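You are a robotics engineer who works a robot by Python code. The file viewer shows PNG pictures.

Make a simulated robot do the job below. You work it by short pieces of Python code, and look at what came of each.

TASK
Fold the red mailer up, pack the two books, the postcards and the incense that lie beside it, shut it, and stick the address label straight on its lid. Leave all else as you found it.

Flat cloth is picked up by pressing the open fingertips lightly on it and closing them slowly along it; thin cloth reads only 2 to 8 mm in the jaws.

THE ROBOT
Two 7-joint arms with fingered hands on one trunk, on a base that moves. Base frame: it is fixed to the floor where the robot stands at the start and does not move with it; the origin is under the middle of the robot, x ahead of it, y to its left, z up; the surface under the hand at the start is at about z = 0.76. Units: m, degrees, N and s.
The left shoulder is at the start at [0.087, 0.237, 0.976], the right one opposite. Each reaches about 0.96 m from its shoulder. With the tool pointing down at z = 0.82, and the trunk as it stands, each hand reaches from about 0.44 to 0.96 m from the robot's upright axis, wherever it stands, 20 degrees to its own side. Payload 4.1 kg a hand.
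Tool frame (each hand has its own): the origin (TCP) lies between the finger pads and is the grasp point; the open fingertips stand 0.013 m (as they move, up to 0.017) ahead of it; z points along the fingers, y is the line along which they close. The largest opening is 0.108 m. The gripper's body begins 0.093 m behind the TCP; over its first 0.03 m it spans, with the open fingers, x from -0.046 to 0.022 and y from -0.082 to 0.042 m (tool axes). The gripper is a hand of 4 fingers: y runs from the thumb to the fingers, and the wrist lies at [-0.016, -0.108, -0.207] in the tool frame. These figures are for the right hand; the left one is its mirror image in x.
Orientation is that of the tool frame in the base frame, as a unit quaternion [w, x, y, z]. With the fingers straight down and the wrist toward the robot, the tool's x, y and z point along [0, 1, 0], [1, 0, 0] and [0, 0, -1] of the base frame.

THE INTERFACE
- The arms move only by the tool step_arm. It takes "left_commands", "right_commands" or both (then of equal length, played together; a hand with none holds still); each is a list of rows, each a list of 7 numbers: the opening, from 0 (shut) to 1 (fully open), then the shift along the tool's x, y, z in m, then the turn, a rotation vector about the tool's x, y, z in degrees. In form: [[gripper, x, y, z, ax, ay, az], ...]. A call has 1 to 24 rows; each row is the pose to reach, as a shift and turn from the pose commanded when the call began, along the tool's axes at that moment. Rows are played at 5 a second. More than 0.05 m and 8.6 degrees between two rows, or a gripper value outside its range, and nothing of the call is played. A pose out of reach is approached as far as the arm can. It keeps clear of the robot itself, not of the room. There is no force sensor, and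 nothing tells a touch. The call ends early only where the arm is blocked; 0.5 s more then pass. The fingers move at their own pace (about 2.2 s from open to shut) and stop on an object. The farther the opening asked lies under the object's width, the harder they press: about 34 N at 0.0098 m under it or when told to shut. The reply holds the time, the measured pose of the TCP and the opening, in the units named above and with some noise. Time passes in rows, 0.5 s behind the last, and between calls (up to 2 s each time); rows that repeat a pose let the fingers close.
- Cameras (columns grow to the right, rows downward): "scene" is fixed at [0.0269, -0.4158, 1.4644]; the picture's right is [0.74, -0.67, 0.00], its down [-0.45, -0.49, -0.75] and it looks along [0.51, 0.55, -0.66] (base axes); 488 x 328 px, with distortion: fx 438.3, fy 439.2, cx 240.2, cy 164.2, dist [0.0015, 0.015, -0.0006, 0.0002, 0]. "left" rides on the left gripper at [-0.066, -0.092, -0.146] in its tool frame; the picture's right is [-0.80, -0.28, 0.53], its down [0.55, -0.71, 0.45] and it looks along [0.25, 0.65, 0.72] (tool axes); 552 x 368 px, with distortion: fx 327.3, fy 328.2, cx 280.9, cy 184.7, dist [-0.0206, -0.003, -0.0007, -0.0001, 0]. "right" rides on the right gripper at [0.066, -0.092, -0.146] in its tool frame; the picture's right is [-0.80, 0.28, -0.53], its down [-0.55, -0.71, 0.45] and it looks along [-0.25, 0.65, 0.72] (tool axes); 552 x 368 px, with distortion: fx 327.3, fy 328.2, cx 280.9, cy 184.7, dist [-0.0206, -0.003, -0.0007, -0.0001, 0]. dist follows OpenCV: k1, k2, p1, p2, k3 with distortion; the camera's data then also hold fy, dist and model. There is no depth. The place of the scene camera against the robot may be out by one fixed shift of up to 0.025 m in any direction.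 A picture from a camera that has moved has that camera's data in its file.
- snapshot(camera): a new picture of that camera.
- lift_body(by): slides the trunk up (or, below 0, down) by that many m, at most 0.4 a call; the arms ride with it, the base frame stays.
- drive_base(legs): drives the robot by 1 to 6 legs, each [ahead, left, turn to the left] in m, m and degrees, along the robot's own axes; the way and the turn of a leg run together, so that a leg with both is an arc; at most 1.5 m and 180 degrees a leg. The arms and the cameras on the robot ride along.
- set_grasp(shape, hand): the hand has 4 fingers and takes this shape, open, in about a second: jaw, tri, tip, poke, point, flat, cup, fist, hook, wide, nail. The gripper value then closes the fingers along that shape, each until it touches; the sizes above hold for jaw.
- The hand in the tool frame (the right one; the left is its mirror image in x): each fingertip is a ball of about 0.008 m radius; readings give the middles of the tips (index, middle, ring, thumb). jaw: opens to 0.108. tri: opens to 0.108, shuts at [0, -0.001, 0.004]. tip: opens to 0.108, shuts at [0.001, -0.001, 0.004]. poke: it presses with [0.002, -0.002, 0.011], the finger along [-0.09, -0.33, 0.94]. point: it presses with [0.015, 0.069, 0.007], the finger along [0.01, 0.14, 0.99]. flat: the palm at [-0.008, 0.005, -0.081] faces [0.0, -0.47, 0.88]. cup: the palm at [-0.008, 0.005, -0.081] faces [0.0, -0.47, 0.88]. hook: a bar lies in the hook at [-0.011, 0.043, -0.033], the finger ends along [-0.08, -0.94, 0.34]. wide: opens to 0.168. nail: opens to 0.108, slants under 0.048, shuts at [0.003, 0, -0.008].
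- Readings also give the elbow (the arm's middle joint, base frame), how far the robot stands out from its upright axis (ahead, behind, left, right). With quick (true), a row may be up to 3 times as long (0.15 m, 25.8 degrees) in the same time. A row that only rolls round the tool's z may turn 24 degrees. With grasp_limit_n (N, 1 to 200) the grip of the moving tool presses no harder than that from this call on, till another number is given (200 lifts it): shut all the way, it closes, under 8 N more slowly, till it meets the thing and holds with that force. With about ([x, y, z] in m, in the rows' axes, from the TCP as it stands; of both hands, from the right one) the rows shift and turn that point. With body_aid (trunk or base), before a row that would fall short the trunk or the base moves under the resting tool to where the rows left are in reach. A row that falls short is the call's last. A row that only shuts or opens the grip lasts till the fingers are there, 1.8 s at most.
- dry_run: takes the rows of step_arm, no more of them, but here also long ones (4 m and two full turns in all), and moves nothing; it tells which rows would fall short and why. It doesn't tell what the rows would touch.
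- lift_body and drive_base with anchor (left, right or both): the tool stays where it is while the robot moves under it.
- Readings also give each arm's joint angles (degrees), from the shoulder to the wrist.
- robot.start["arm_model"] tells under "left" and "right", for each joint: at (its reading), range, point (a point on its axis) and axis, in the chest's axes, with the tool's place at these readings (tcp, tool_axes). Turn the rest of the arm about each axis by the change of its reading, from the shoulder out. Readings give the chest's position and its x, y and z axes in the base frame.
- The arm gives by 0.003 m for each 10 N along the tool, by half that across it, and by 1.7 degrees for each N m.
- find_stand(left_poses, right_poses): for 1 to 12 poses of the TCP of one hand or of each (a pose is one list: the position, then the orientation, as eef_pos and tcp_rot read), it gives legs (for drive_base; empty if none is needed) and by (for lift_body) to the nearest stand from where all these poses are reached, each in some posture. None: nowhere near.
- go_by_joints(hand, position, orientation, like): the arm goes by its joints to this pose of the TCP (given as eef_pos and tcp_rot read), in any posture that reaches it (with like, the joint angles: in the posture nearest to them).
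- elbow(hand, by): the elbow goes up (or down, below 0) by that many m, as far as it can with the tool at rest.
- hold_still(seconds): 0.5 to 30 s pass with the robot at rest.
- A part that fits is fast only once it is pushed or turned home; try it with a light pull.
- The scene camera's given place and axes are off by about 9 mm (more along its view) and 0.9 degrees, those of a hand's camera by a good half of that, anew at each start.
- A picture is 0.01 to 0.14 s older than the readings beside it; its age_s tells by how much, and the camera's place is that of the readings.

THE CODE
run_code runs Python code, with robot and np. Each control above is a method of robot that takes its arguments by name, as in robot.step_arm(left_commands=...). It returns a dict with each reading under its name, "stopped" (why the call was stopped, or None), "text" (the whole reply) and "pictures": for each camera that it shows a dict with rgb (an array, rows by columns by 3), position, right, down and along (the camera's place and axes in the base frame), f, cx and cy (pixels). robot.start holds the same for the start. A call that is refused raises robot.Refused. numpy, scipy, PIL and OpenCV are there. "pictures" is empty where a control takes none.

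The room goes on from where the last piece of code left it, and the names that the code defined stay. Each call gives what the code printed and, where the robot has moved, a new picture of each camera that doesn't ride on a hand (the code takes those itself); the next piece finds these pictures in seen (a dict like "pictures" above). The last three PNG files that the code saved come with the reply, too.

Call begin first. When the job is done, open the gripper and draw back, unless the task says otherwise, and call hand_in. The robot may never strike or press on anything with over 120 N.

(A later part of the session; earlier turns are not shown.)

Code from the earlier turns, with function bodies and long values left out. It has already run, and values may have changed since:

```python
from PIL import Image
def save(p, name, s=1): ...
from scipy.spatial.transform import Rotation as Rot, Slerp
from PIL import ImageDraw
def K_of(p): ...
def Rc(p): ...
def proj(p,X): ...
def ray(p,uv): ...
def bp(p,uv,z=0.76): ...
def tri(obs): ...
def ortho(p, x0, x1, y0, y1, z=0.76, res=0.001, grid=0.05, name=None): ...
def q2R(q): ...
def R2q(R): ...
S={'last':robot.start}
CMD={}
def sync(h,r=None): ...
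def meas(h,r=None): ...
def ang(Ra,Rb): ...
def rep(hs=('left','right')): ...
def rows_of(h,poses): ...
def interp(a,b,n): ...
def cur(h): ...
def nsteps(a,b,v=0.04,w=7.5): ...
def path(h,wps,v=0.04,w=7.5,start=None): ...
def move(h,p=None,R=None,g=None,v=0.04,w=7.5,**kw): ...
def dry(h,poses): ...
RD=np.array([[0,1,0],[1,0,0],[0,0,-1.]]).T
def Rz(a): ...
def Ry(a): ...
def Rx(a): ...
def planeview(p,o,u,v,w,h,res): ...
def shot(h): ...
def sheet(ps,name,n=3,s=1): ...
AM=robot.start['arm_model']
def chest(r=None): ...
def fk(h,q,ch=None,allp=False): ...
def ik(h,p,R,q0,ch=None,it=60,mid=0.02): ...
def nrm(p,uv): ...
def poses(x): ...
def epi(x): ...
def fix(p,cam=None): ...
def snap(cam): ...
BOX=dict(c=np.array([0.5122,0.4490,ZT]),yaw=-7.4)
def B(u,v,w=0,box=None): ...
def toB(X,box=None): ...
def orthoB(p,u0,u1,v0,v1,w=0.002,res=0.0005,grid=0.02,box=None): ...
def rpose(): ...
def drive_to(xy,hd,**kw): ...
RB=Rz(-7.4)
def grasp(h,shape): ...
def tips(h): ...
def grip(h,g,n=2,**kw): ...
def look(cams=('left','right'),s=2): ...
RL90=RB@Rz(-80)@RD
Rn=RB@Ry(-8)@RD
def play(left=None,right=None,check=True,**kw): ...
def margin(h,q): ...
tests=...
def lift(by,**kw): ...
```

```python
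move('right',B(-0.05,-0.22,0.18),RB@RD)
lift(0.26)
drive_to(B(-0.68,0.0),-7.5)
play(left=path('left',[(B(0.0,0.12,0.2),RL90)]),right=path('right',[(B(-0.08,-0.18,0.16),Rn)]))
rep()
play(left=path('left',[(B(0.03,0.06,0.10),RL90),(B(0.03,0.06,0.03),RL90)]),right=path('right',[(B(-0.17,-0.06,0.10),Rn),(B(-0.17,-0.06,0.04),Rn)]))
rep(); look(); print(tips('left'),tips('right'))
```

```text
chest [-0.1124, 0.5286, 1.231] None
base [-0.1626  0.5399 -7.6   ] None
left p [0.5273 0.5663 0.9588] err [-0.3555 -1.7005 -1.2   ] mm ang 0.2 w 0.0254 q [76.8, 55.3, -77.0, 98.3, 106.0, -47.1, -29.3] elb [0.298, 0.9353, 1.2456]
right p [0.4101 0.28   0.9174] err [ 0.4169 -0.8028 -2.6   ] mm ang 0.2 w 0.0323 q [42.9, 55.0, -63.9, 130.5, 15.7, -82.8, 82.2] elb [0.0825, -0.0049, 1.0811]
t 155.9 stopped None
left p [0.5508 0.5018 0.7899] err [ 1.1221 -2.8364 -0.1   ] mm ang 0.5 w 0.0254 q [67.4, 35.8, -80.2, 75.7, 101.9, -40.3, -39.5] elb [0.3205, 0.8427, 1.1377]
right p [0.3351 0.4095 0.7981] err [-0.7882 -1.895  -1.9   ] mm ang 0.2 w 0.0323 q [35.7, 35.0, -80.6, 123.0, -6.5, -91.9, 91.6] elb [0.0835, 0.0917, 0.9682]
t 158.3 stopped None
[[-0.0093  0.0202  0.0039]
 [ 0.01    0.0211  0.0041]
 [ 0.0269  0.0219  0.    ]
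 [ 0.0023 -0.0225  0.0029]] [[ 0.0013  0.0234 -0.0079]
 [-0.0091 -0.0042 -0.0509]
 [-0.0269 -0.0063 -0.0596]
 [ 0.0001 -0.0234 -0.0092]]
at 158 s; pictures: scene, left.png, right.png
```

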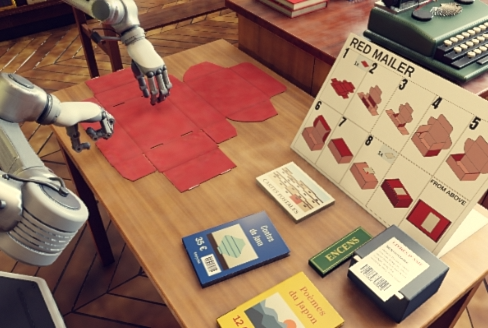

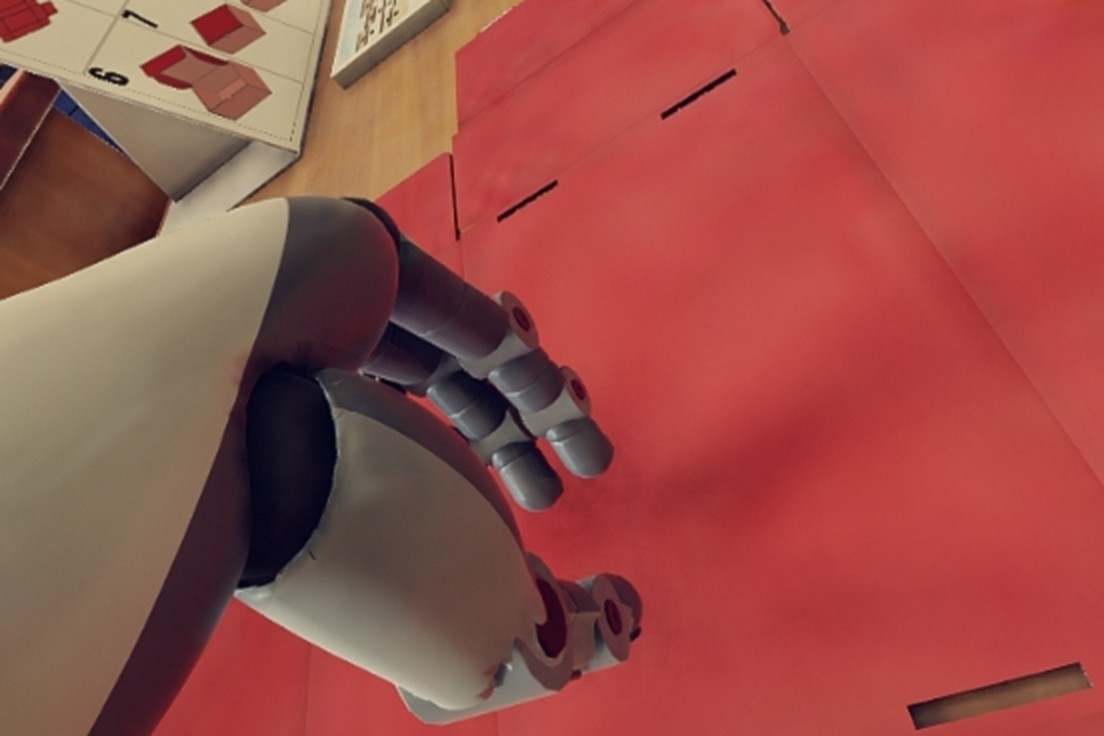

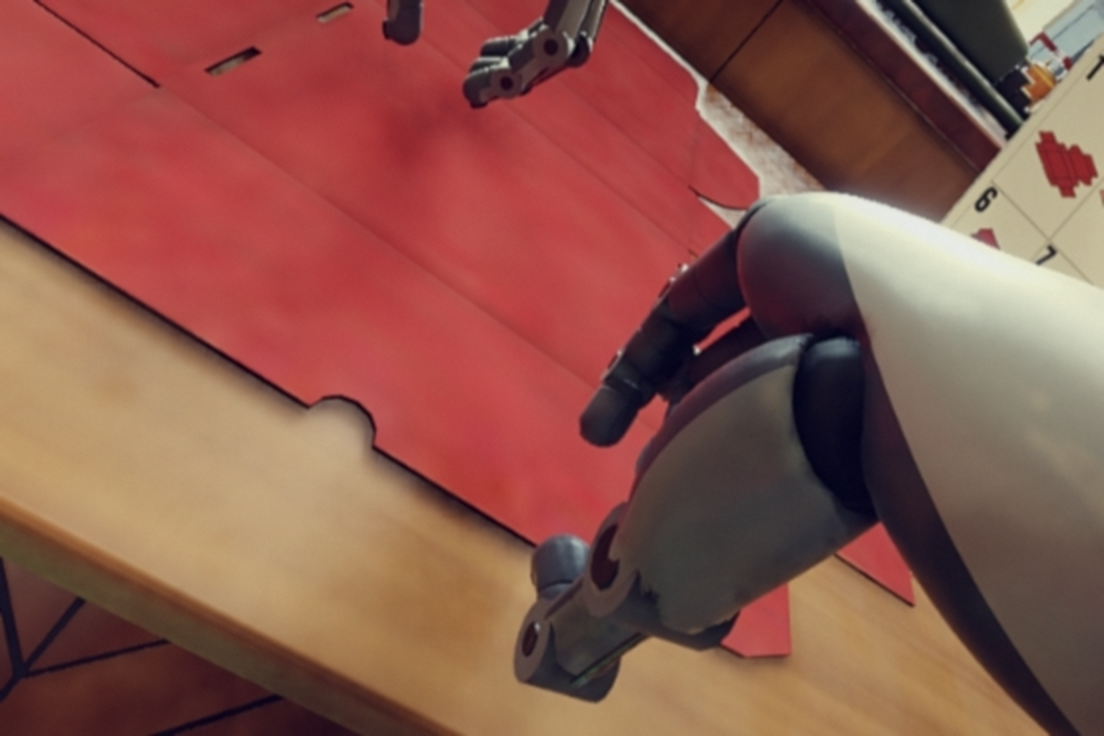

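```python
def wtips(h):
    p,R=meas(h); return toB(tips(h)@R.T+p)
def st(h):
    p,R=meas(h); print(h,'cmd',(toB(CMD[h]['p'])*1000).round(1),'meas',(toB(p)*1000).round(1),'ang %.1f'%ang(R,CMD[h]['R']),'idx',(wtips(h)[0]*1000).round(1),'th',(wtips(h)[3]*1000).round(1),'w',S['last'][h+'_grip_width'])
play(left=path('left',[(B(0.03,0.06,0.012),)],v=0.01),right=path('right',[(B(-0.162,-0.06,0.010),)],v=0.015))
st('left')
for w in [0.007,0.005,0.003,0.001]:
    move('right',B(-0.162,-0.06,w)); st('right')
look(('right',),2.5)
```

```text
left cmd [30. 60. 12.] meas [32.4 58.4 15.9] ang 0.4 idx [26.7 36.8 12. ] th [30.7 80.9 13. ] w 0.0265
right cmd [-162.  -60.    7.] meas [-161.5  -63.4    4.3] ang 0.3 idx [-139.4  -62.1   15.4] th [-185.9  -63.2   10.2] w 0.0323
right cmd [-162.  -60.    5.] meas [-163.1  -62.9    2.8] ang 0.2 idx [-141.   -61.7   13.9] th [-187.5  -62.7    8.7] w 0.0323
right cmd [-162.  -60.    3.] meas [-163.1  -62.8    2.4] ang 0.2 idx [-141.   -61.6   13.5] th [-187.5  -62.6    8.3] w 0.0326
right cmd [-162.  -60.    1.] meas [-161.9  -62.6    1.6] ang 0.2 idx [-139.8  -61.3   12.6] th [-186.6  -62.3    8.9] w 0.0328
at 161 s; pictures: scene, right.png
```

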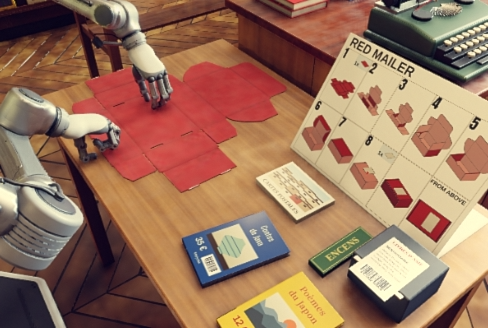

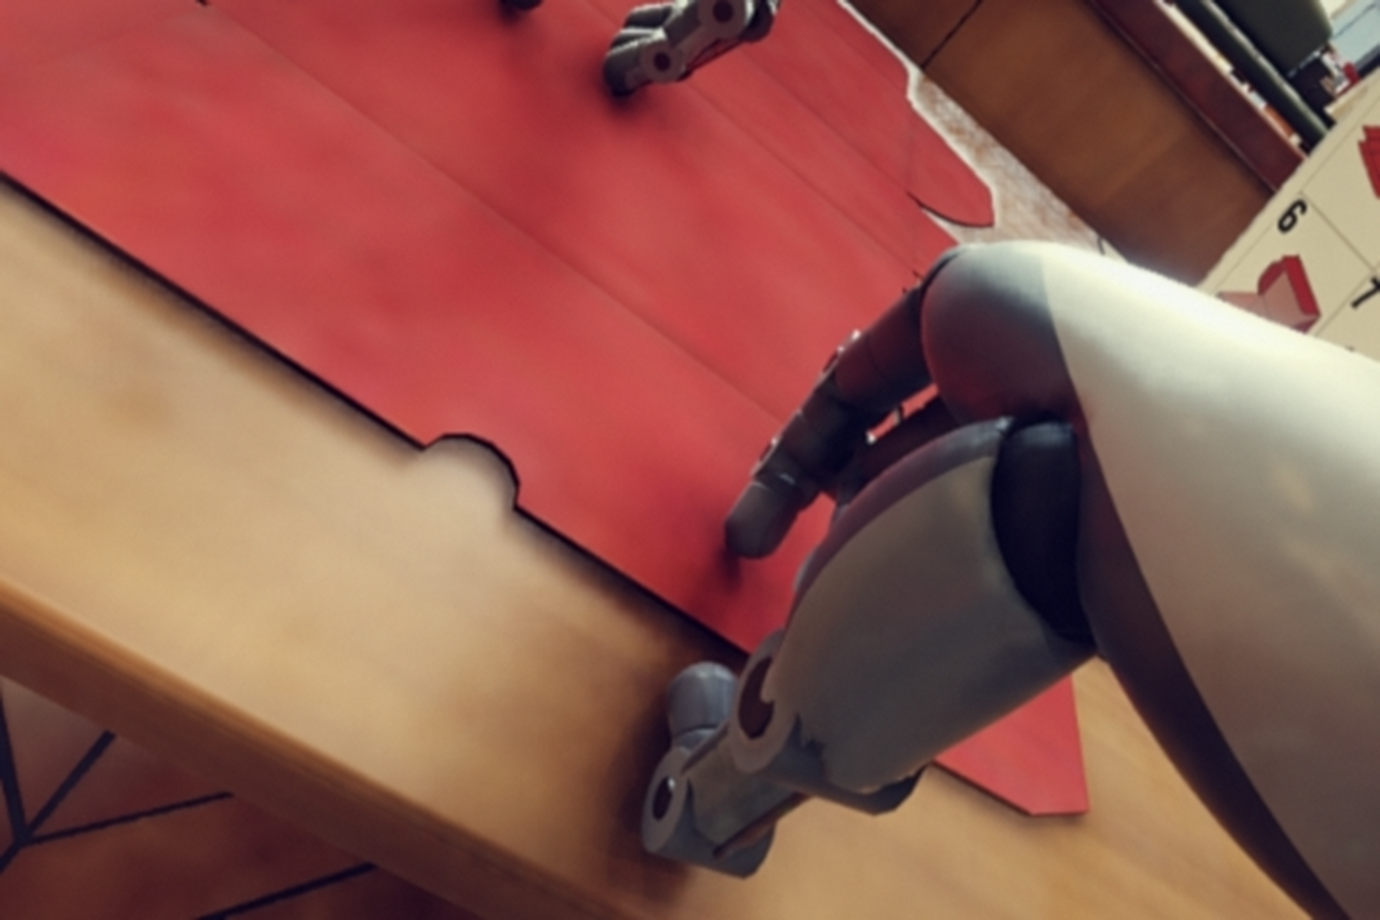

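```python
def crop(p,X,r=70,s=5):
    uv=proj(p,X)[0]; x,y=int(round(uv[0])),int(round(uv[1]))
    return Image.fromarray(p['rgb']).crop((x-r,y-r,x+r,y+r)).resize((2*r*s,2*r*s),Image.LANCZOS)
ims=[]
for u in [-0.155,-0.150,-0.146,-0.142]:
    move('right',B(u,-0.06,0.002),v=0.003); st('right'); p=snap('right'); ims.append(crop(p,B(-0.165,-0.045,0.003),100,3))
sheet(ims,'a.png',2)
```

```text
right cmd [-155.  -60.    2.] meas [-156.9  -62.     3.9] ang 0.3 idx [-134.8  -60.8   14.9] th [-183.9  -62.8    8.2] w 0.0328
right cmd [-150.  -60.    2.] meas [-151.7  -62.     4.2] ang 0.4 idx [-129.6  -60.7   15.2] th [-177.4  -61.4   10. ] w 0.0319
right cmd [-146.  -60.    2.] meas [-146.8  -62.2    2.4] ang 0.4 idx [-124.7  -61.    13.4] th [-172.5  -61.7    8.2] w 0.0322
right cmd [-142.  -60.    2.] meas [-143.9  -62.9    3.7] ang 0.3 idx [-121.8  -61.6   14.7] th [-171.6  -64.     8.4] w 0.0336
at 165 s; pictures: scene, a.png
```

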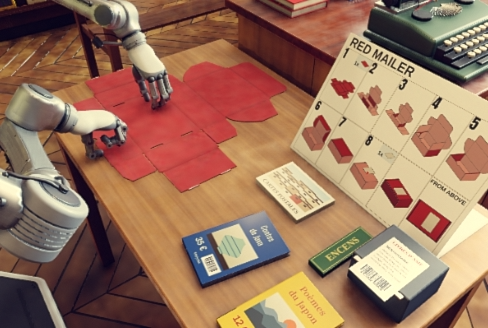

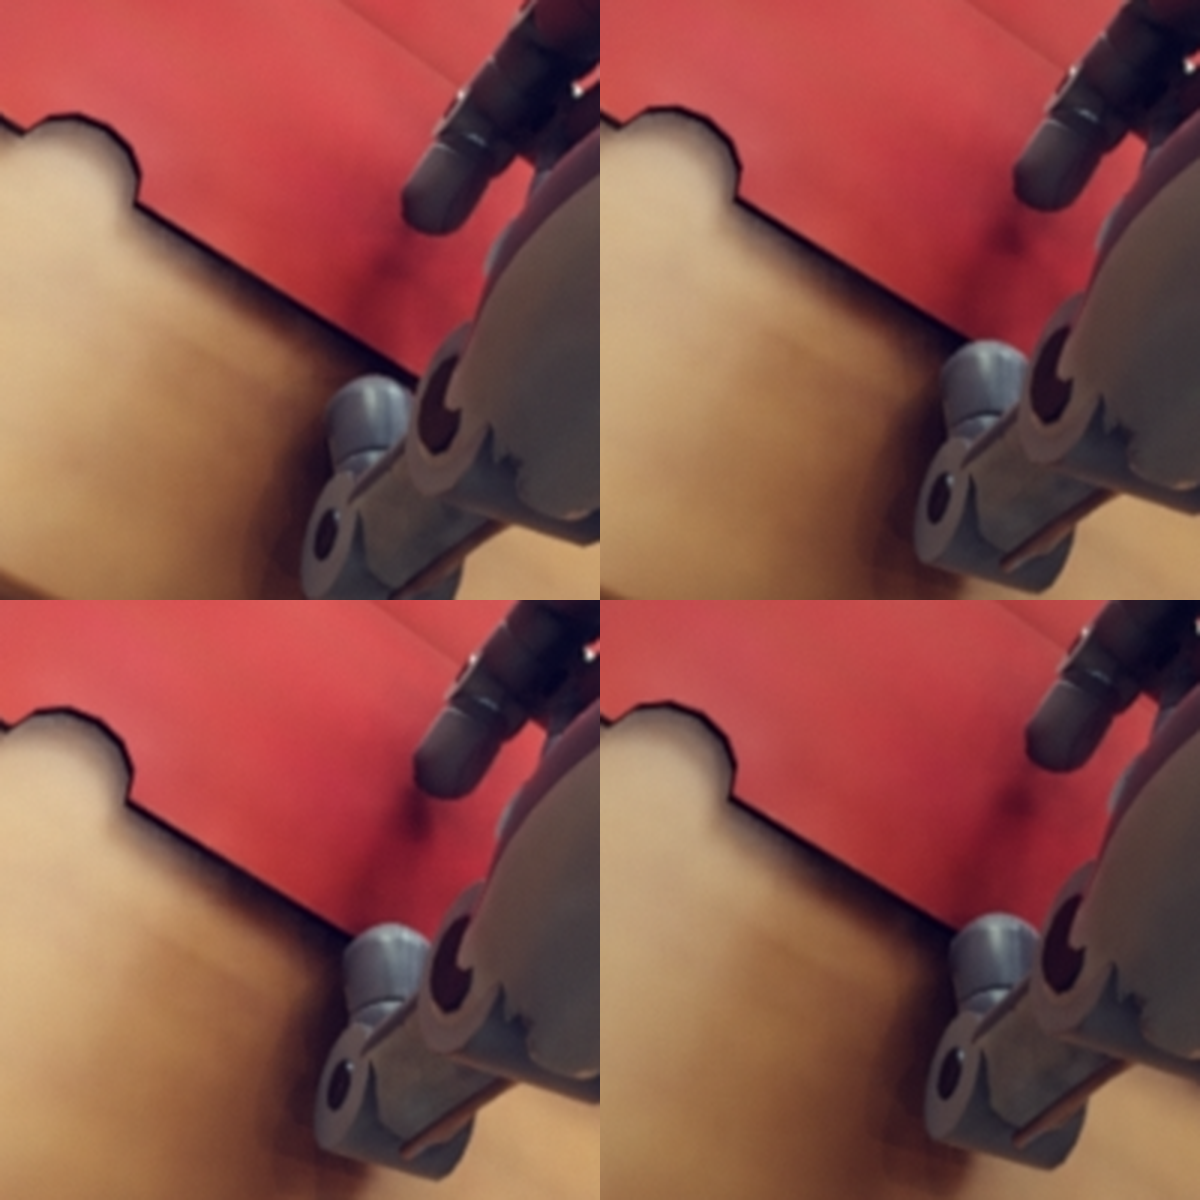

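```python
ims=[]
for u,w in [(-0.142,0.006),(-0.1415,0.012),(-0.140,0.020)]:
    move('right',B(u,-0.06,w),v=0.003); st('right'); p=snap('right'); ims.append(crop(p,B(-0.165,-0.045,0.003),100,3))
ims.append(snap('left'))
sheet(ims,'a.png',2)
```

```text
right cmd [-142.  -60.    6.] meas [-143.4  -61.6    2.7] ang 0.3 idx [-121.2  -60.3   13.7] th [-170.8  -61.7    7.4] w 0.0322
right cmd [-141.5  -60.    12. ] meas [-142.6  -62.2    8.8] ang 0.3 idx [-120.5  -61.    19.8] th [-168.9  -62.9   14.5] w 0.032
right cmd [-140.  -60.   20.] meas [-139.8  -61.9   16.1] ang 0.2 idx [-117.7  -60.7   27.1] th [-165.2  -62.    22. ] w 0.0324
at 169 s; pictures: scene, a.png
```

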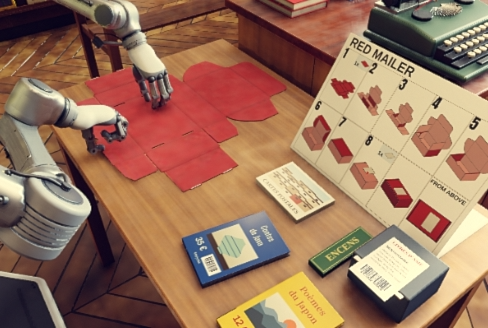

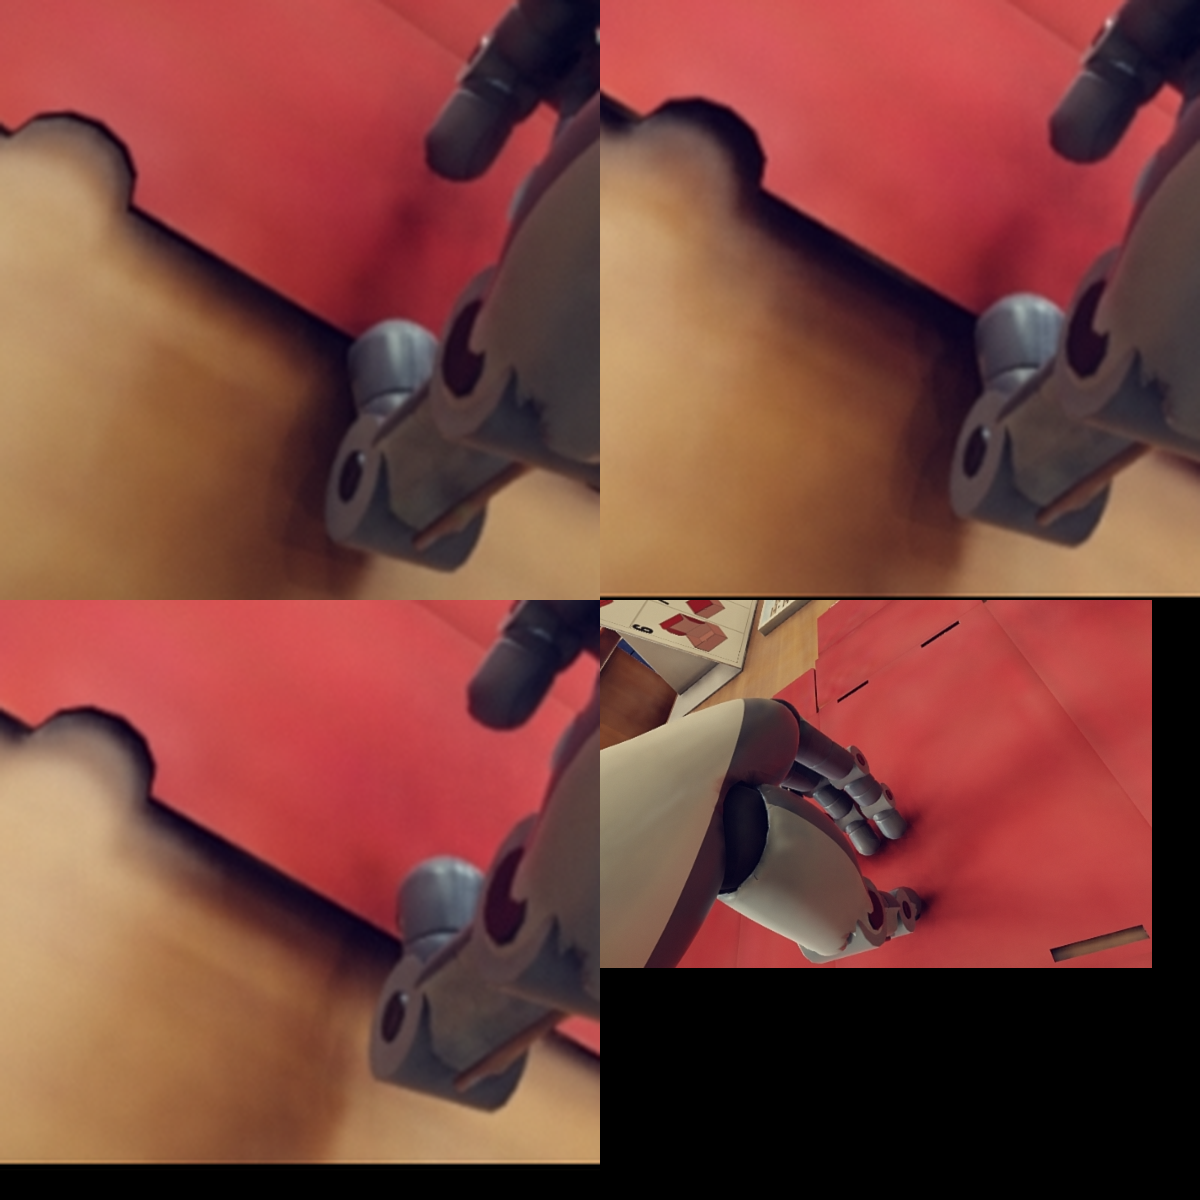

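```python
TH=np.array([0.0,-0.0234,-0.0092])  # thumb centre in nail, g=0.3
def at(X,R,off): return np.array(X)-R@np.array(off)
def Rp(pitch,yaw=0,roll=0,box=None): return Rz((box or BOX)['yaw'])@Rz(yaw)@Ry(pitch)@Rx(roll)@RD
def thumb(u,v,w,pitch,yaw=0,g=0.3): 
    R=Rp(pitch,yaw); return (at(B(u,v,w),R,TH),R,g)
play(right=path('right',[thumb(-0.185,-0.06,0.026,-6),thumb(-0.185,-0.06,0.009,-6)],v=0.01))
st('right')
play(right=path('right',[thumb(-0.168,-0.06,0.008,-6)],v=0.005)); st('right')
p0=snap('right')
seq=[]
for ew,pit in [(4,-8),(6,-12),(8,-17),(10,-22),(13,-27),(16,-32),(19,-36),(22,-38)]:
    th=np.arcsin((ew-1)/83); eu=-82-83*np.cos(th)
    a=np.radians(38+(pit+6))  # normal below horizontal
    cu=eu-8*np.cos(a)+2.5; cw=ew+8*np.sin(a)+2
    seq.append(thumb(cu/1000,-0.06,cw/1000,pit))
play(right=seq); st('right'); rep(['right'])
p=snap('right'); sheet([p0,p,snap('left')],'a.png',2,1.5)
```

```text
right cmd [-160.8  -60.     2.3] meas [-160.4  -62.8    0.2] ang 0.3 idx [-138.1  -61.5   10.6] th [-185.1  -62.9    7.8] w 0.0337
right cmd [-143.8  -60.     1.3] meas [-145.7  -61.3    2.8] ang 0.2 idx [-122.3  -59.8   12. ] th [-171.3  -62.5    8.8] w 0.0325
right cmd [-143.7  -60.    32. ] meas [-143.8  -62.3   29.8] ang 0.4 idx [-128.8  -60.8   50. ] th [-168.2  -62.6   21.8] w 0.0313
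right p [0.3616 0.4057 0.7898] err [-0.4166 -2.3015 -2.193 ] mm ang 0.4 w 0.0313 q [31.0, 33.2, -89.1, 107.1, -45.2, -85.8, 104.9] elb [0.0577, 0.1002, 0.9433]
t 173.8 stopped None
at 174 s; pictures: scene, a.png
```

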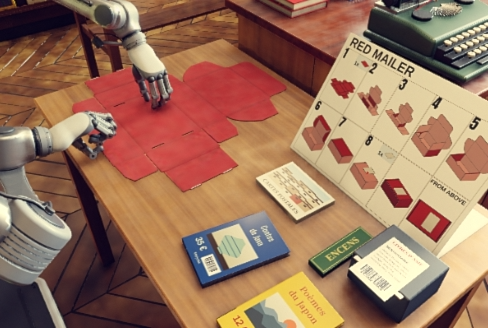

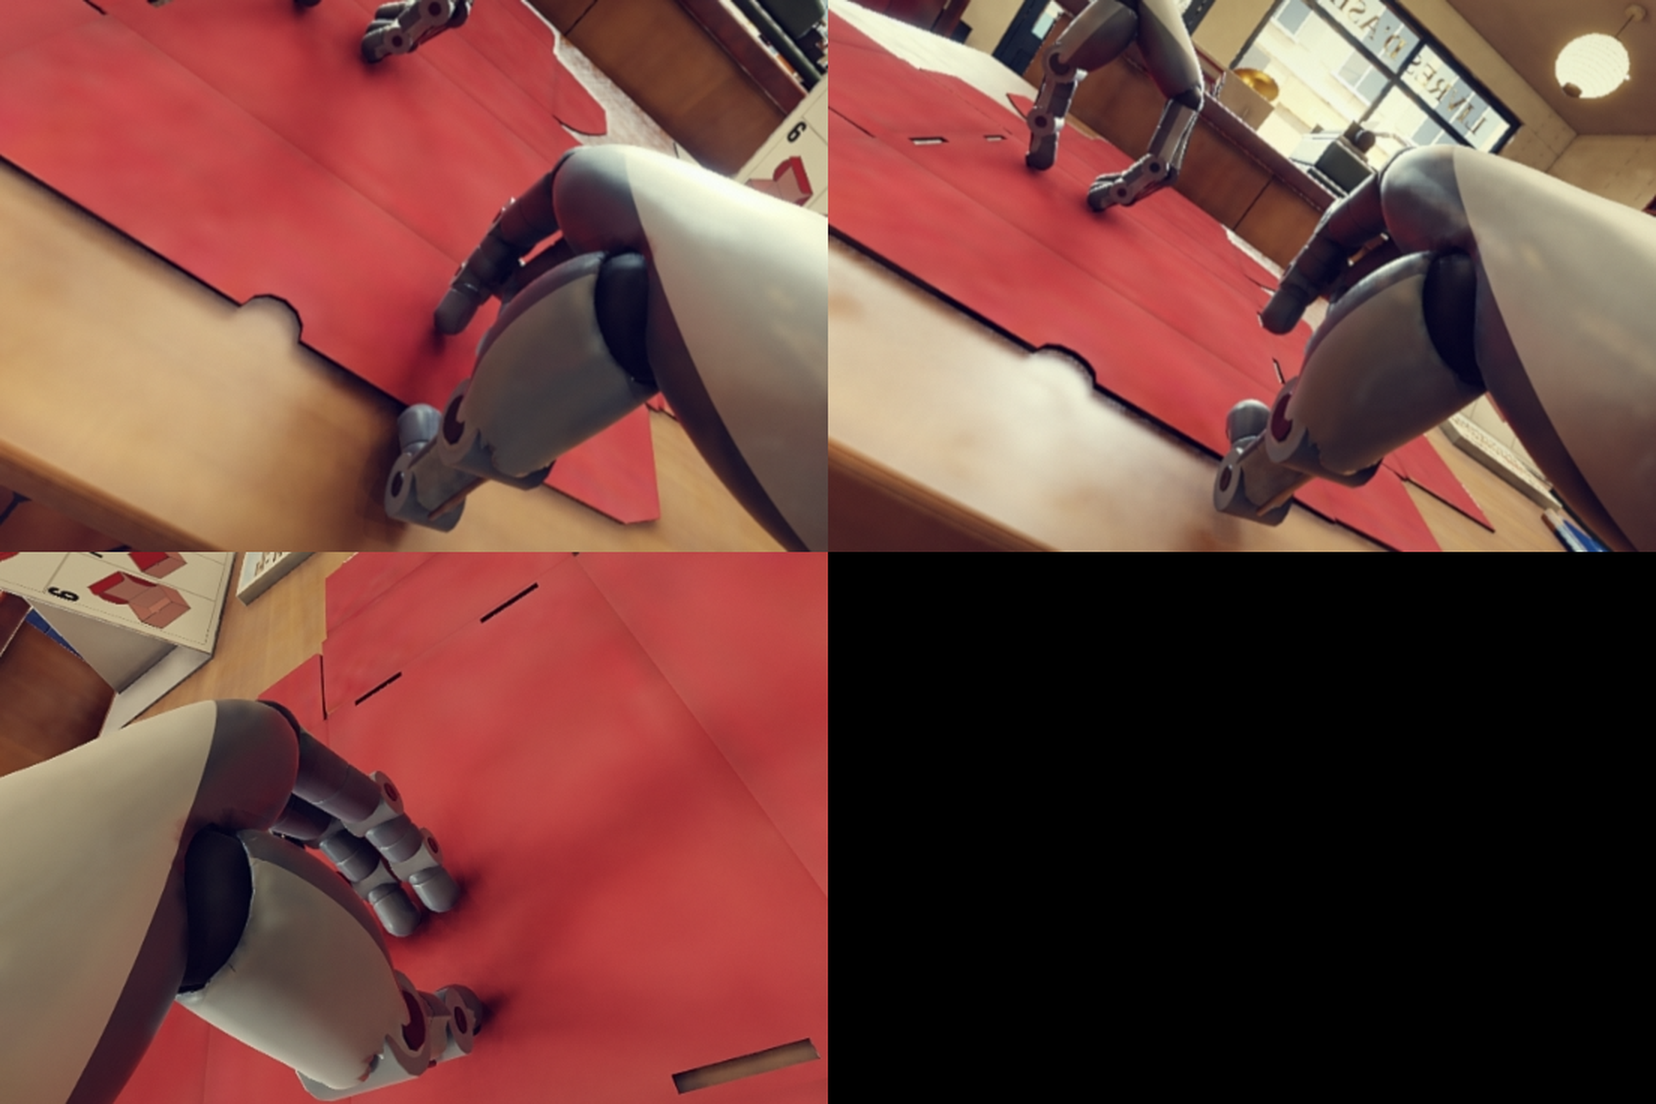

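```python
play(right=path('right',[thumb(-0.19,-0.06,0.05,-10)],v=0.02))
grasp('right','tip'); grip('right',0.5,3); robot.hold_still(seconds=1.0); S['last']=robot.hold_still(seconds=0.5)
TH=tips('right')[3].copy(); print(tips('right'))
play(right=path('right',[thumb(-0.185,-0.06,0.026,-8,g=0.5),thumb(-0.185,-0.06,0.0115,-8,g=0.5)],v=0.01))
st('right')
play(right=path('right',[thumb(-0.165,-0.06,0.0110,-8,g=0.5)],v=0.005)); st('right')
p0=snap('right'); save(p0,'a.png',2)
```

```text
[[-0.0005  0.0343  0.0041]
 [-0.0091 -0.0042 -0.0509]
 [-0.0275 -0.0085 -0.0591]
 [-0.0035 -0.0355  0.0032]]
right cmd [-150.3  -56.5   19.6] meas [-149.2  -60.4   19.1] ang 0.5 idx [-114.6  -61.    19.6] th [-183.9  -63.9   11.3] w 0.0539
right cmd [-130.3  -56.5   19.1] meas [-131.9  -57.7   16.9] ang 0.5 idx [-97.3 -58.2  17.4] th [-164.3  -60.6    9.5] w 0.0541
at 182 s; pictures: scene, a.png
```

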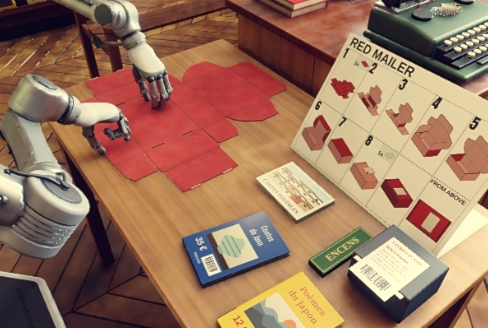

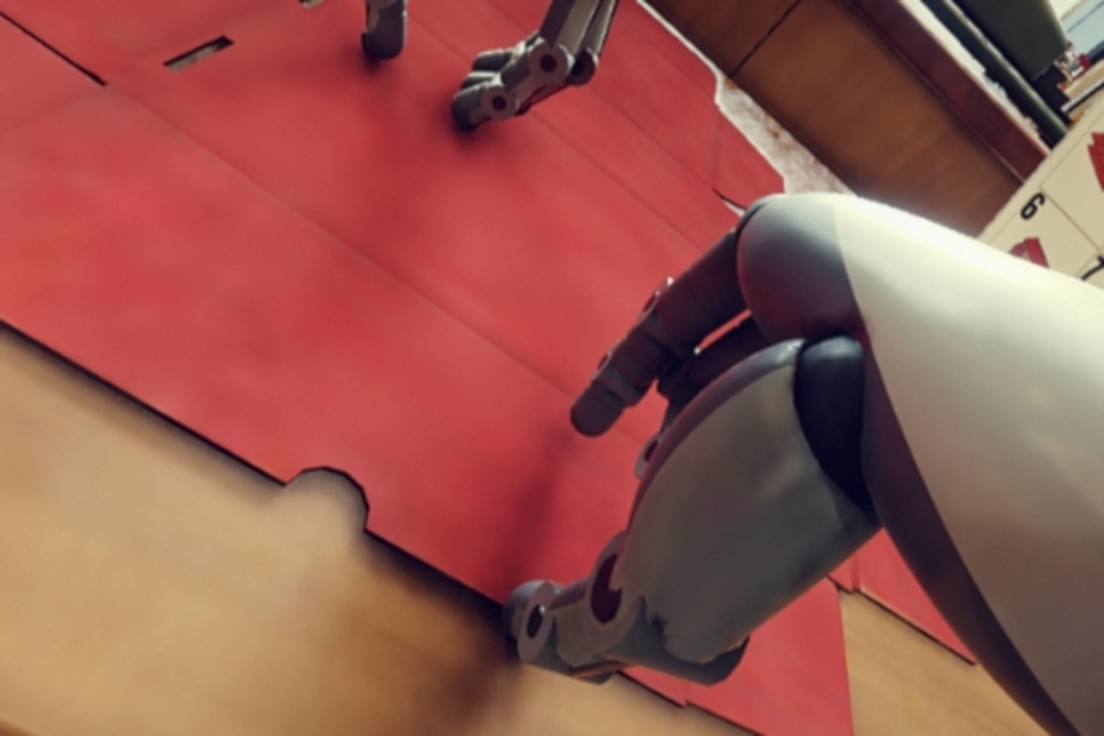

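```python
# panels: name -> (parent, hinge point, hinge dir, polygon in flat coords mm)
def mir(P): return [(u,-v) for u,v in P]
PAN={'base':(None,None,None,[(-82,-121),(82,-121),(82,121),(-82,121)]),
 'F':('base',(-82,0),(0,1),[(-82,-118),(-165,-118),(-165,-11),(-158,-8),(-155,0),(-158,8),(-165,11),(-165,118),(-82,118)]),
 'Bk':('base',(82,0),(0,-1),[(82,-118),(166,-118),(166,118),(82,118)]),
 'lid':('Bk',(166,0),(0,-1),[(166,-110),(324,-110),(324,110),(166,110)]),
 'T':('lid',(324,0),(0,-1),[(324,-105),(382,-105),(396,-99),(402,-85),(402,85),(396,99),(382,105),(324,105)])}
for s,n in ((1,'L'),(-1,'R')):
    f=(lambda P:P) if s==1 else mir
    PAN['eF'+n]=('F',(0,118*s),(s,0),f([(-85,118),(-85,190),(-89,194),(-147,194),(-159,170),(-162,118)]))
    PAN['eB'+n]=('Bk',(0,118*s),(s,0),f([(85,118),(85,190),(89,194),(146,194),(159,170),(162,118)]))
    PAN['S'+n]=('base',(0,121*s),(s,0),f([(-83,121),(-83,204),(83,204),(83,121)]))
    PAN['G'+n]=('S'+n,(0,204*s),(s,0),f([(-79,204),(-79,210),(79,210),(79,204)]))
    PAN['I'+n]=('G'+n,(0,210*s),(s,0),f([(-78,210),(-76,291),(-57,291),(-57,294),(-30,294),(-30,291),(30,291),(30,294),(57,294),(57,291),(76,291),(78,210)]))
    PAN['W'+n]=('lid',(0,110*s),(s,0),f([(167,110),(172,128),(183,145),(205,164),(234,183),(292,183),(317,110)]))
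SLOTS=[[(a*27,b*112),(a*60,b*112),(a*60,b*117),(a*27,b*117)] for a in(1,-1) for b in (1,-1)]
W0=0.0015
def pT(name,A):
    par,hp,hd,_=PAN[name]
    if par is None: return np.eye(3),np.array([0,0,W0])
    Rp_,tp=pT(par,A); Rl=Rot.from_rotvec(np.r_[hd,0]*np.radians(A.get(name,0))).as_matrix(); c=np.r_[hp,0]/1000
    return Rp_@Rl,Rp_@(c-Rl@c)+tp
def pp(name,uv,A,n=0,box=None):
    """flat mm coords (+ normal offset mm, toward the inside face) -> world"""
    R_,t=pT(name,A); uv=np.atleast_2d(np.array(uv,float)); X=np.c_[uv,np.full(len(uv),n)]/1000@R_.T+t
    b=box or BOX; return X@Rz(b['yaw']).T+b['c']
ANG={}
def overlay(p,A=None,s=2,box=None,names=None,col=(0,255,0,160)):
    A=ANG if A is None else A
    im=Image.fromarray(p['rgb']); im=im.resize((int(im.width*s),int(im.height*s)),Image.LANCZOS); d=ImageDraw.Draw(im,'RGBA')
    for name,poly in [(k,v[3]) for k,v in PAN.items() if names is None or k in names]+[('base',q) for q in SLOTS]:
        P_=np.array(poly+poly[:1],float); P_=np.vstack([np.linspace(a,b,8) for a,b in zip(P_[:-1],P_[1:])])
        uv=(proj(p,pp(name,P_,A,box=box))+0.5)*s-0.5
        for a,b in zip(uv[:-1],uv[1:]):
            if min(a.min(),b.min())>-3000: d.line([tuple(a),tuple(b)],fill=col)
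    return im
overlay(p0).save('a.png'); overlay(snap('left')).save('b.png'); overlay(snap('scene'),s=3).save('c.png')
```

```text
at 182 s; pictures: a.png, b.png, c.png
```

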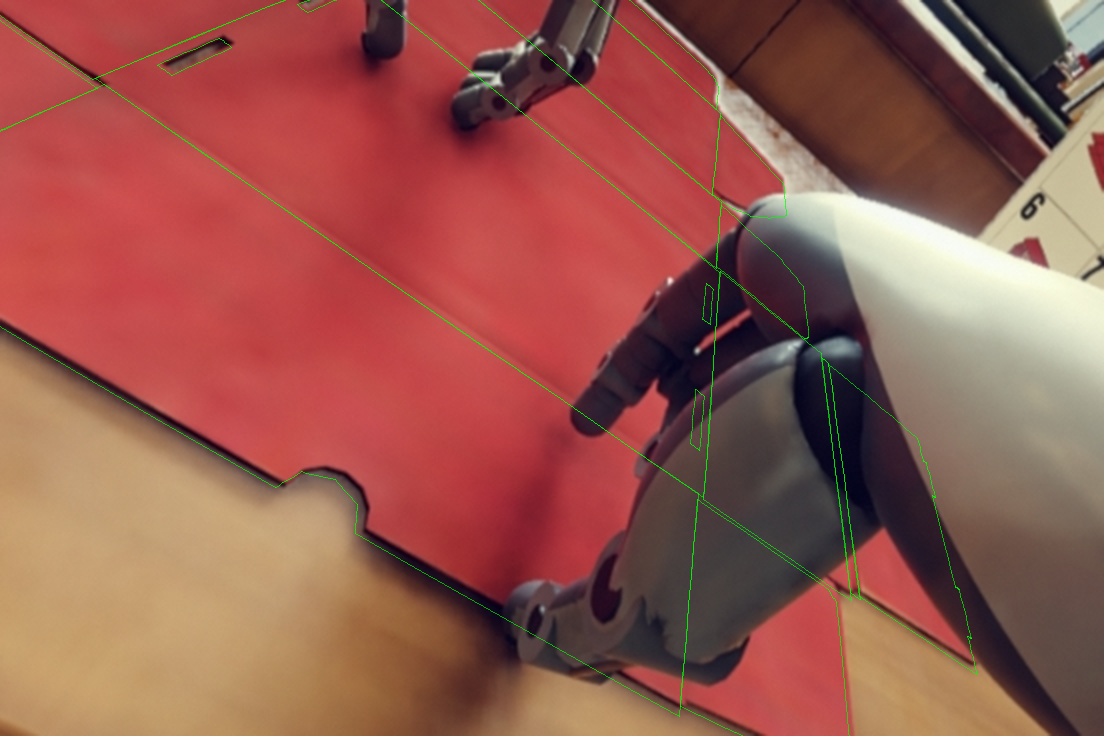

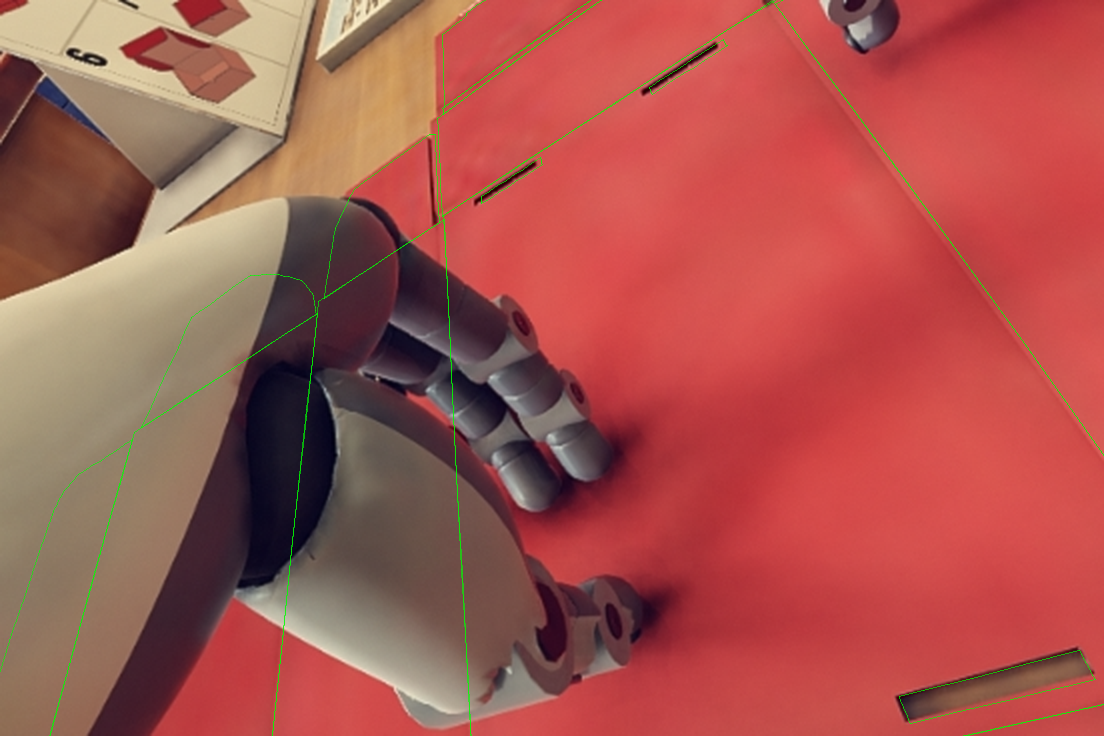

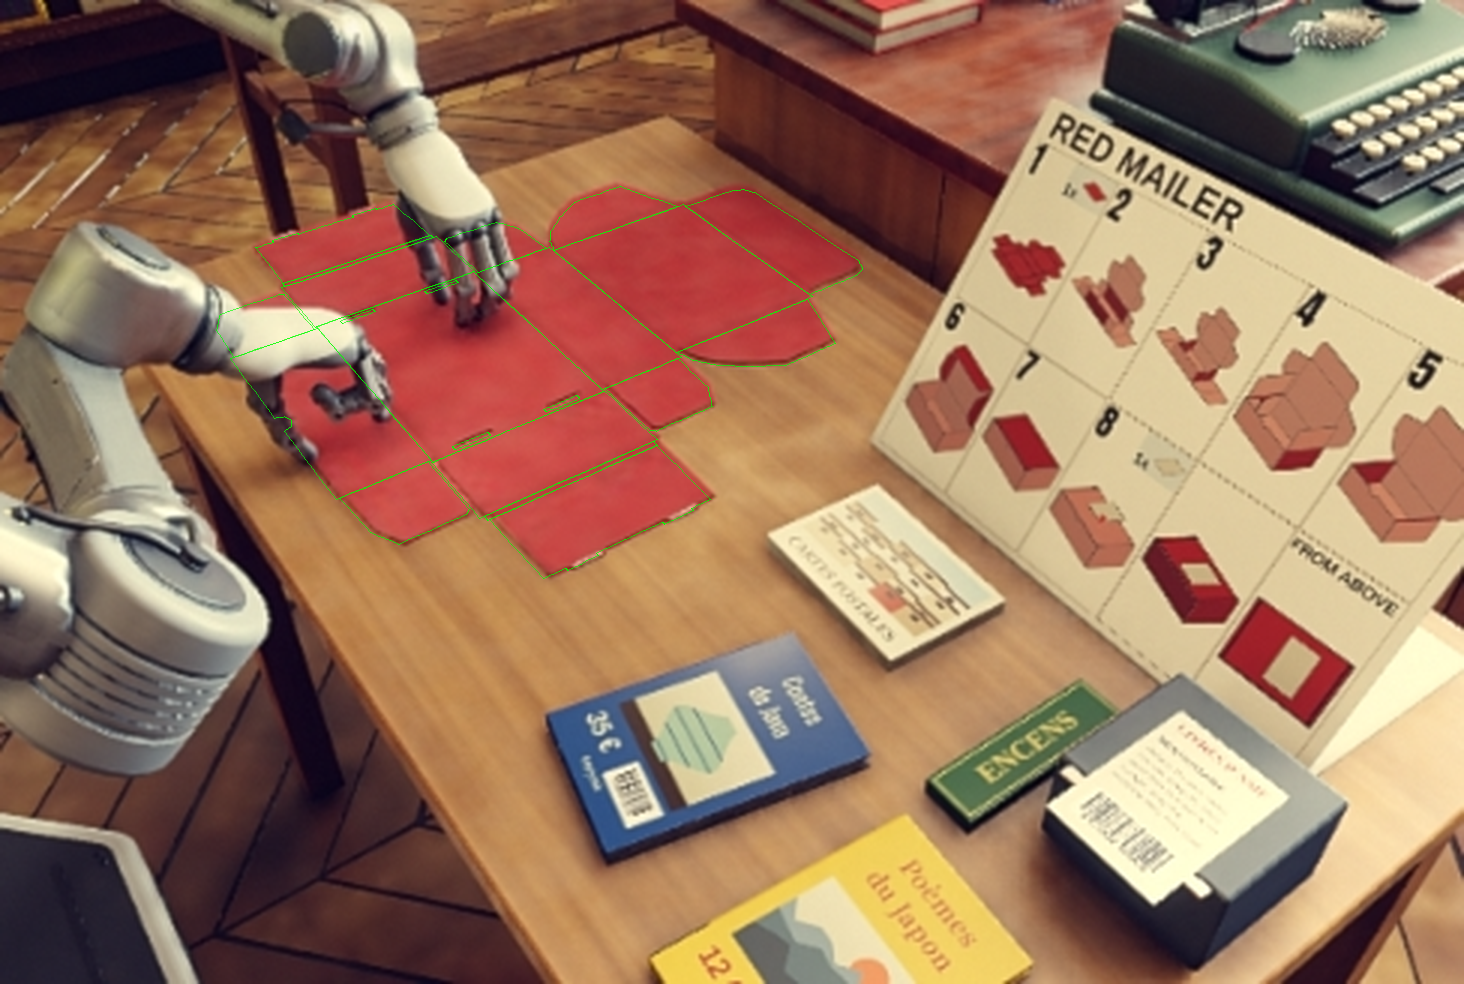

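```python
play(right=path('right',[thumb(-0.185,-0.06,0.05,-8,g=0.5)],v=0.02),left=path('left',[(B(0.03,0.06,0.03),)],v=0.02))
grasp('right','nail'); grip('right',0.3,3); robot.hold_still(seconds=1.0); S['last']=robot.hold_still(seconds=0.5)
TH=tips('right')[3].copy(); print(tips('right'))
move('left',B(0.0,0.06,0.03),Rp(0,-115)); move('left',B(0.0,0.06,0.011),v=0.01); st('left')
play(right=path('right',[thumb(-0.185,-0.04,0.026,-4),thumb(-0.185,-0.04,0.008,-4)],v=0.01)); st('right')
ims=[]
for u in (-0.175,-0.168,-0.162):
    play(right=path('right',[thumb(u,-0.04,0.008,-4)],v=0.004)); st('right')
    p=snap('left'); ims.append(crop(p,B(-0.165,-0.04,0.01),50,6))
ims.append(p['rgb'])
sheet(ims,'a.png',2)
```

```text
[[ 0.001   0.024  -0.0075]
 [-0.0091 -0.0042 -0.0509]
 [-0.0268 -0.0082 -0.0598]
 [ 0.0003 -0.0237 -0.0096]]
left cmd [ 0. 60. 11.] meas [ 2.5 59.2 14.9] ang 0.5 idx [-14.9  42.1  10.9] th [12.5 76.8 12.6] w 0.0286
right cmd [-160.7  -40.3    0.1] meas [-160.6  -43.1    0.9] ang 0.3 idx [-136.8  -42.2   11.9] th [-185.2  -43.1   10.3] w 0.0346
right cmd [-150.7  -40.3    0.1] meas [-152.9  -42.     2.8] ang 0.2 idx [-132.4  -40.    11.9] th [-178.4  -43.4    9.3] w 0.03
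right cmd [-143.7  -40.3    0.1] meas [-144.7  -40.9    1.8] ang 0.4 idx [-120.5  -40.3   11.2] th [-169.2  -41.2    9.6] w 0.0325
right cmd [-137.7  -40.3    0.1] meas [-139.2  -40.9    2.6] ang 0.4 idx [-115.5  -41.    10.7] th [-167.4  -41.5    9. ] w 0.0343
at 195 s; pictures: scene, a.png
```

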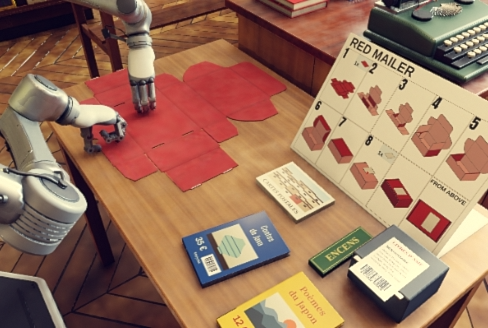

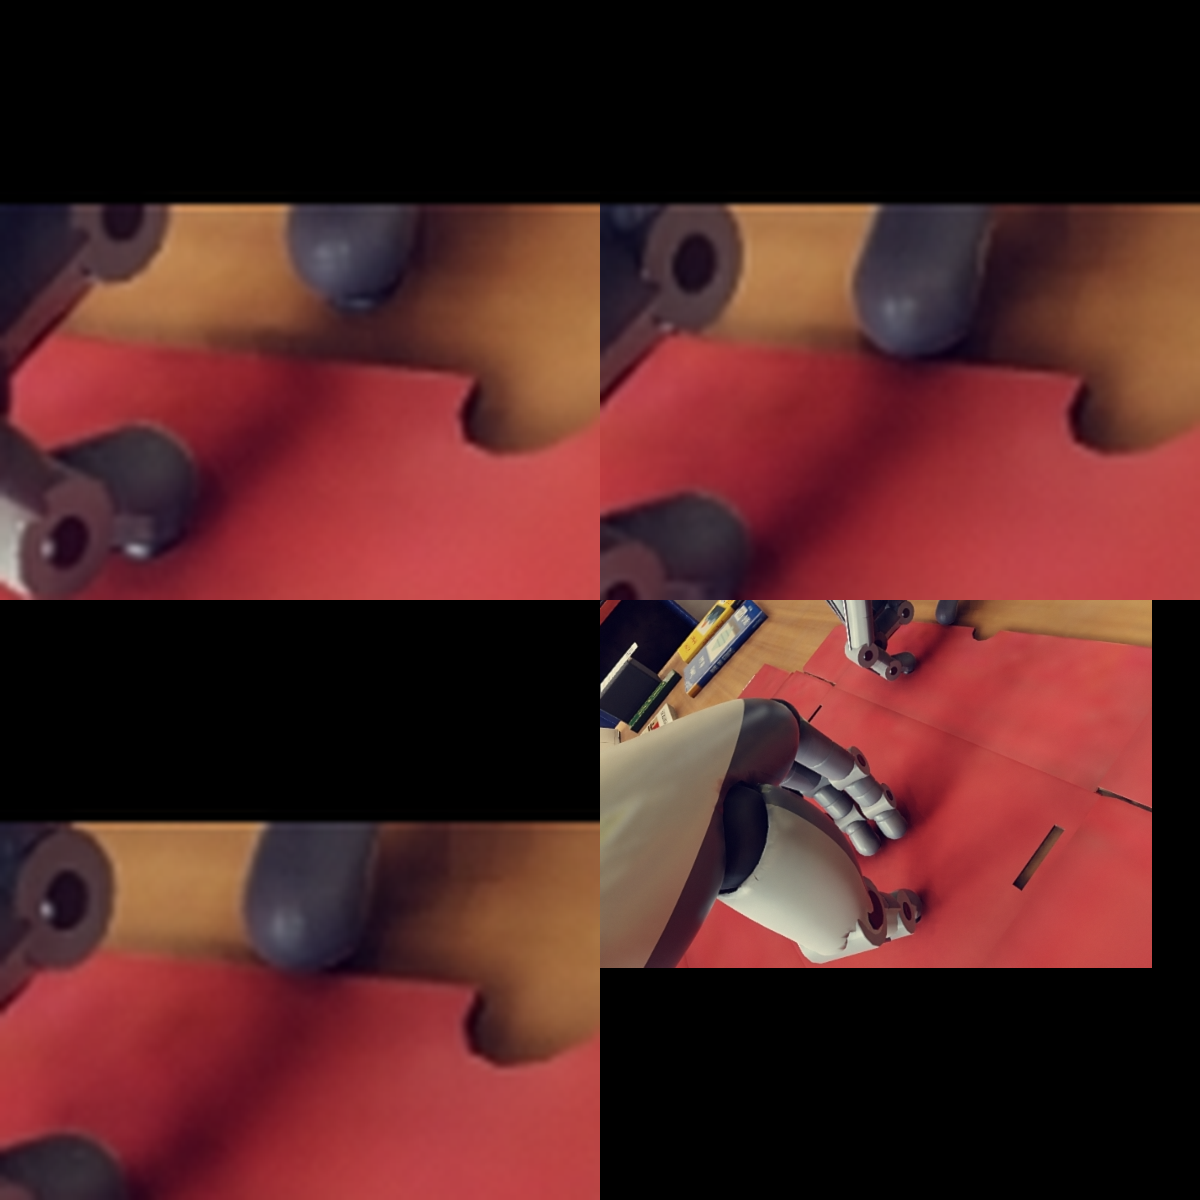

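```python
seq=[]
for ew,pit in [(3,-8),(5,-14),(8,-21),(12,-28),(17,-34),(23,-38),(29,-40)]:
    th=np.arcsin((ew-1)/83); eu=-79-83*np.cos(th)
    a=np.radians(38+(pit+4))
    cu=eu-8*np.cos(a)+6.5; cw=ew+8*np.sin(a)+1
    seq.append(thumb(cu/1000,-0.04,cw/1000,pit))
play(right=seq); st('right'); rep(['right'])
pics=look(); 
```

```text
right cmd [-134.3  -40.3   38.2] meas [-134.4  -42.2   34.9] ang 0.3 idx [-121.   -41.8   56. ] th [-159.6  -41.6   25.6] w 0.0331
right p [0.3735 0.4245 0.7949] err [-0.3245 -1.8334 -3.2592] mm ang 0.3 w 0.0331 q [31.7, 30.2, -88.4, 104.5, -46.1, -86.3, 104.5] elb [0.0656, 0.1165, 0.9391]
t 197.3 stopped None
at 197 s; pictures: scene, left.png, right.png
```

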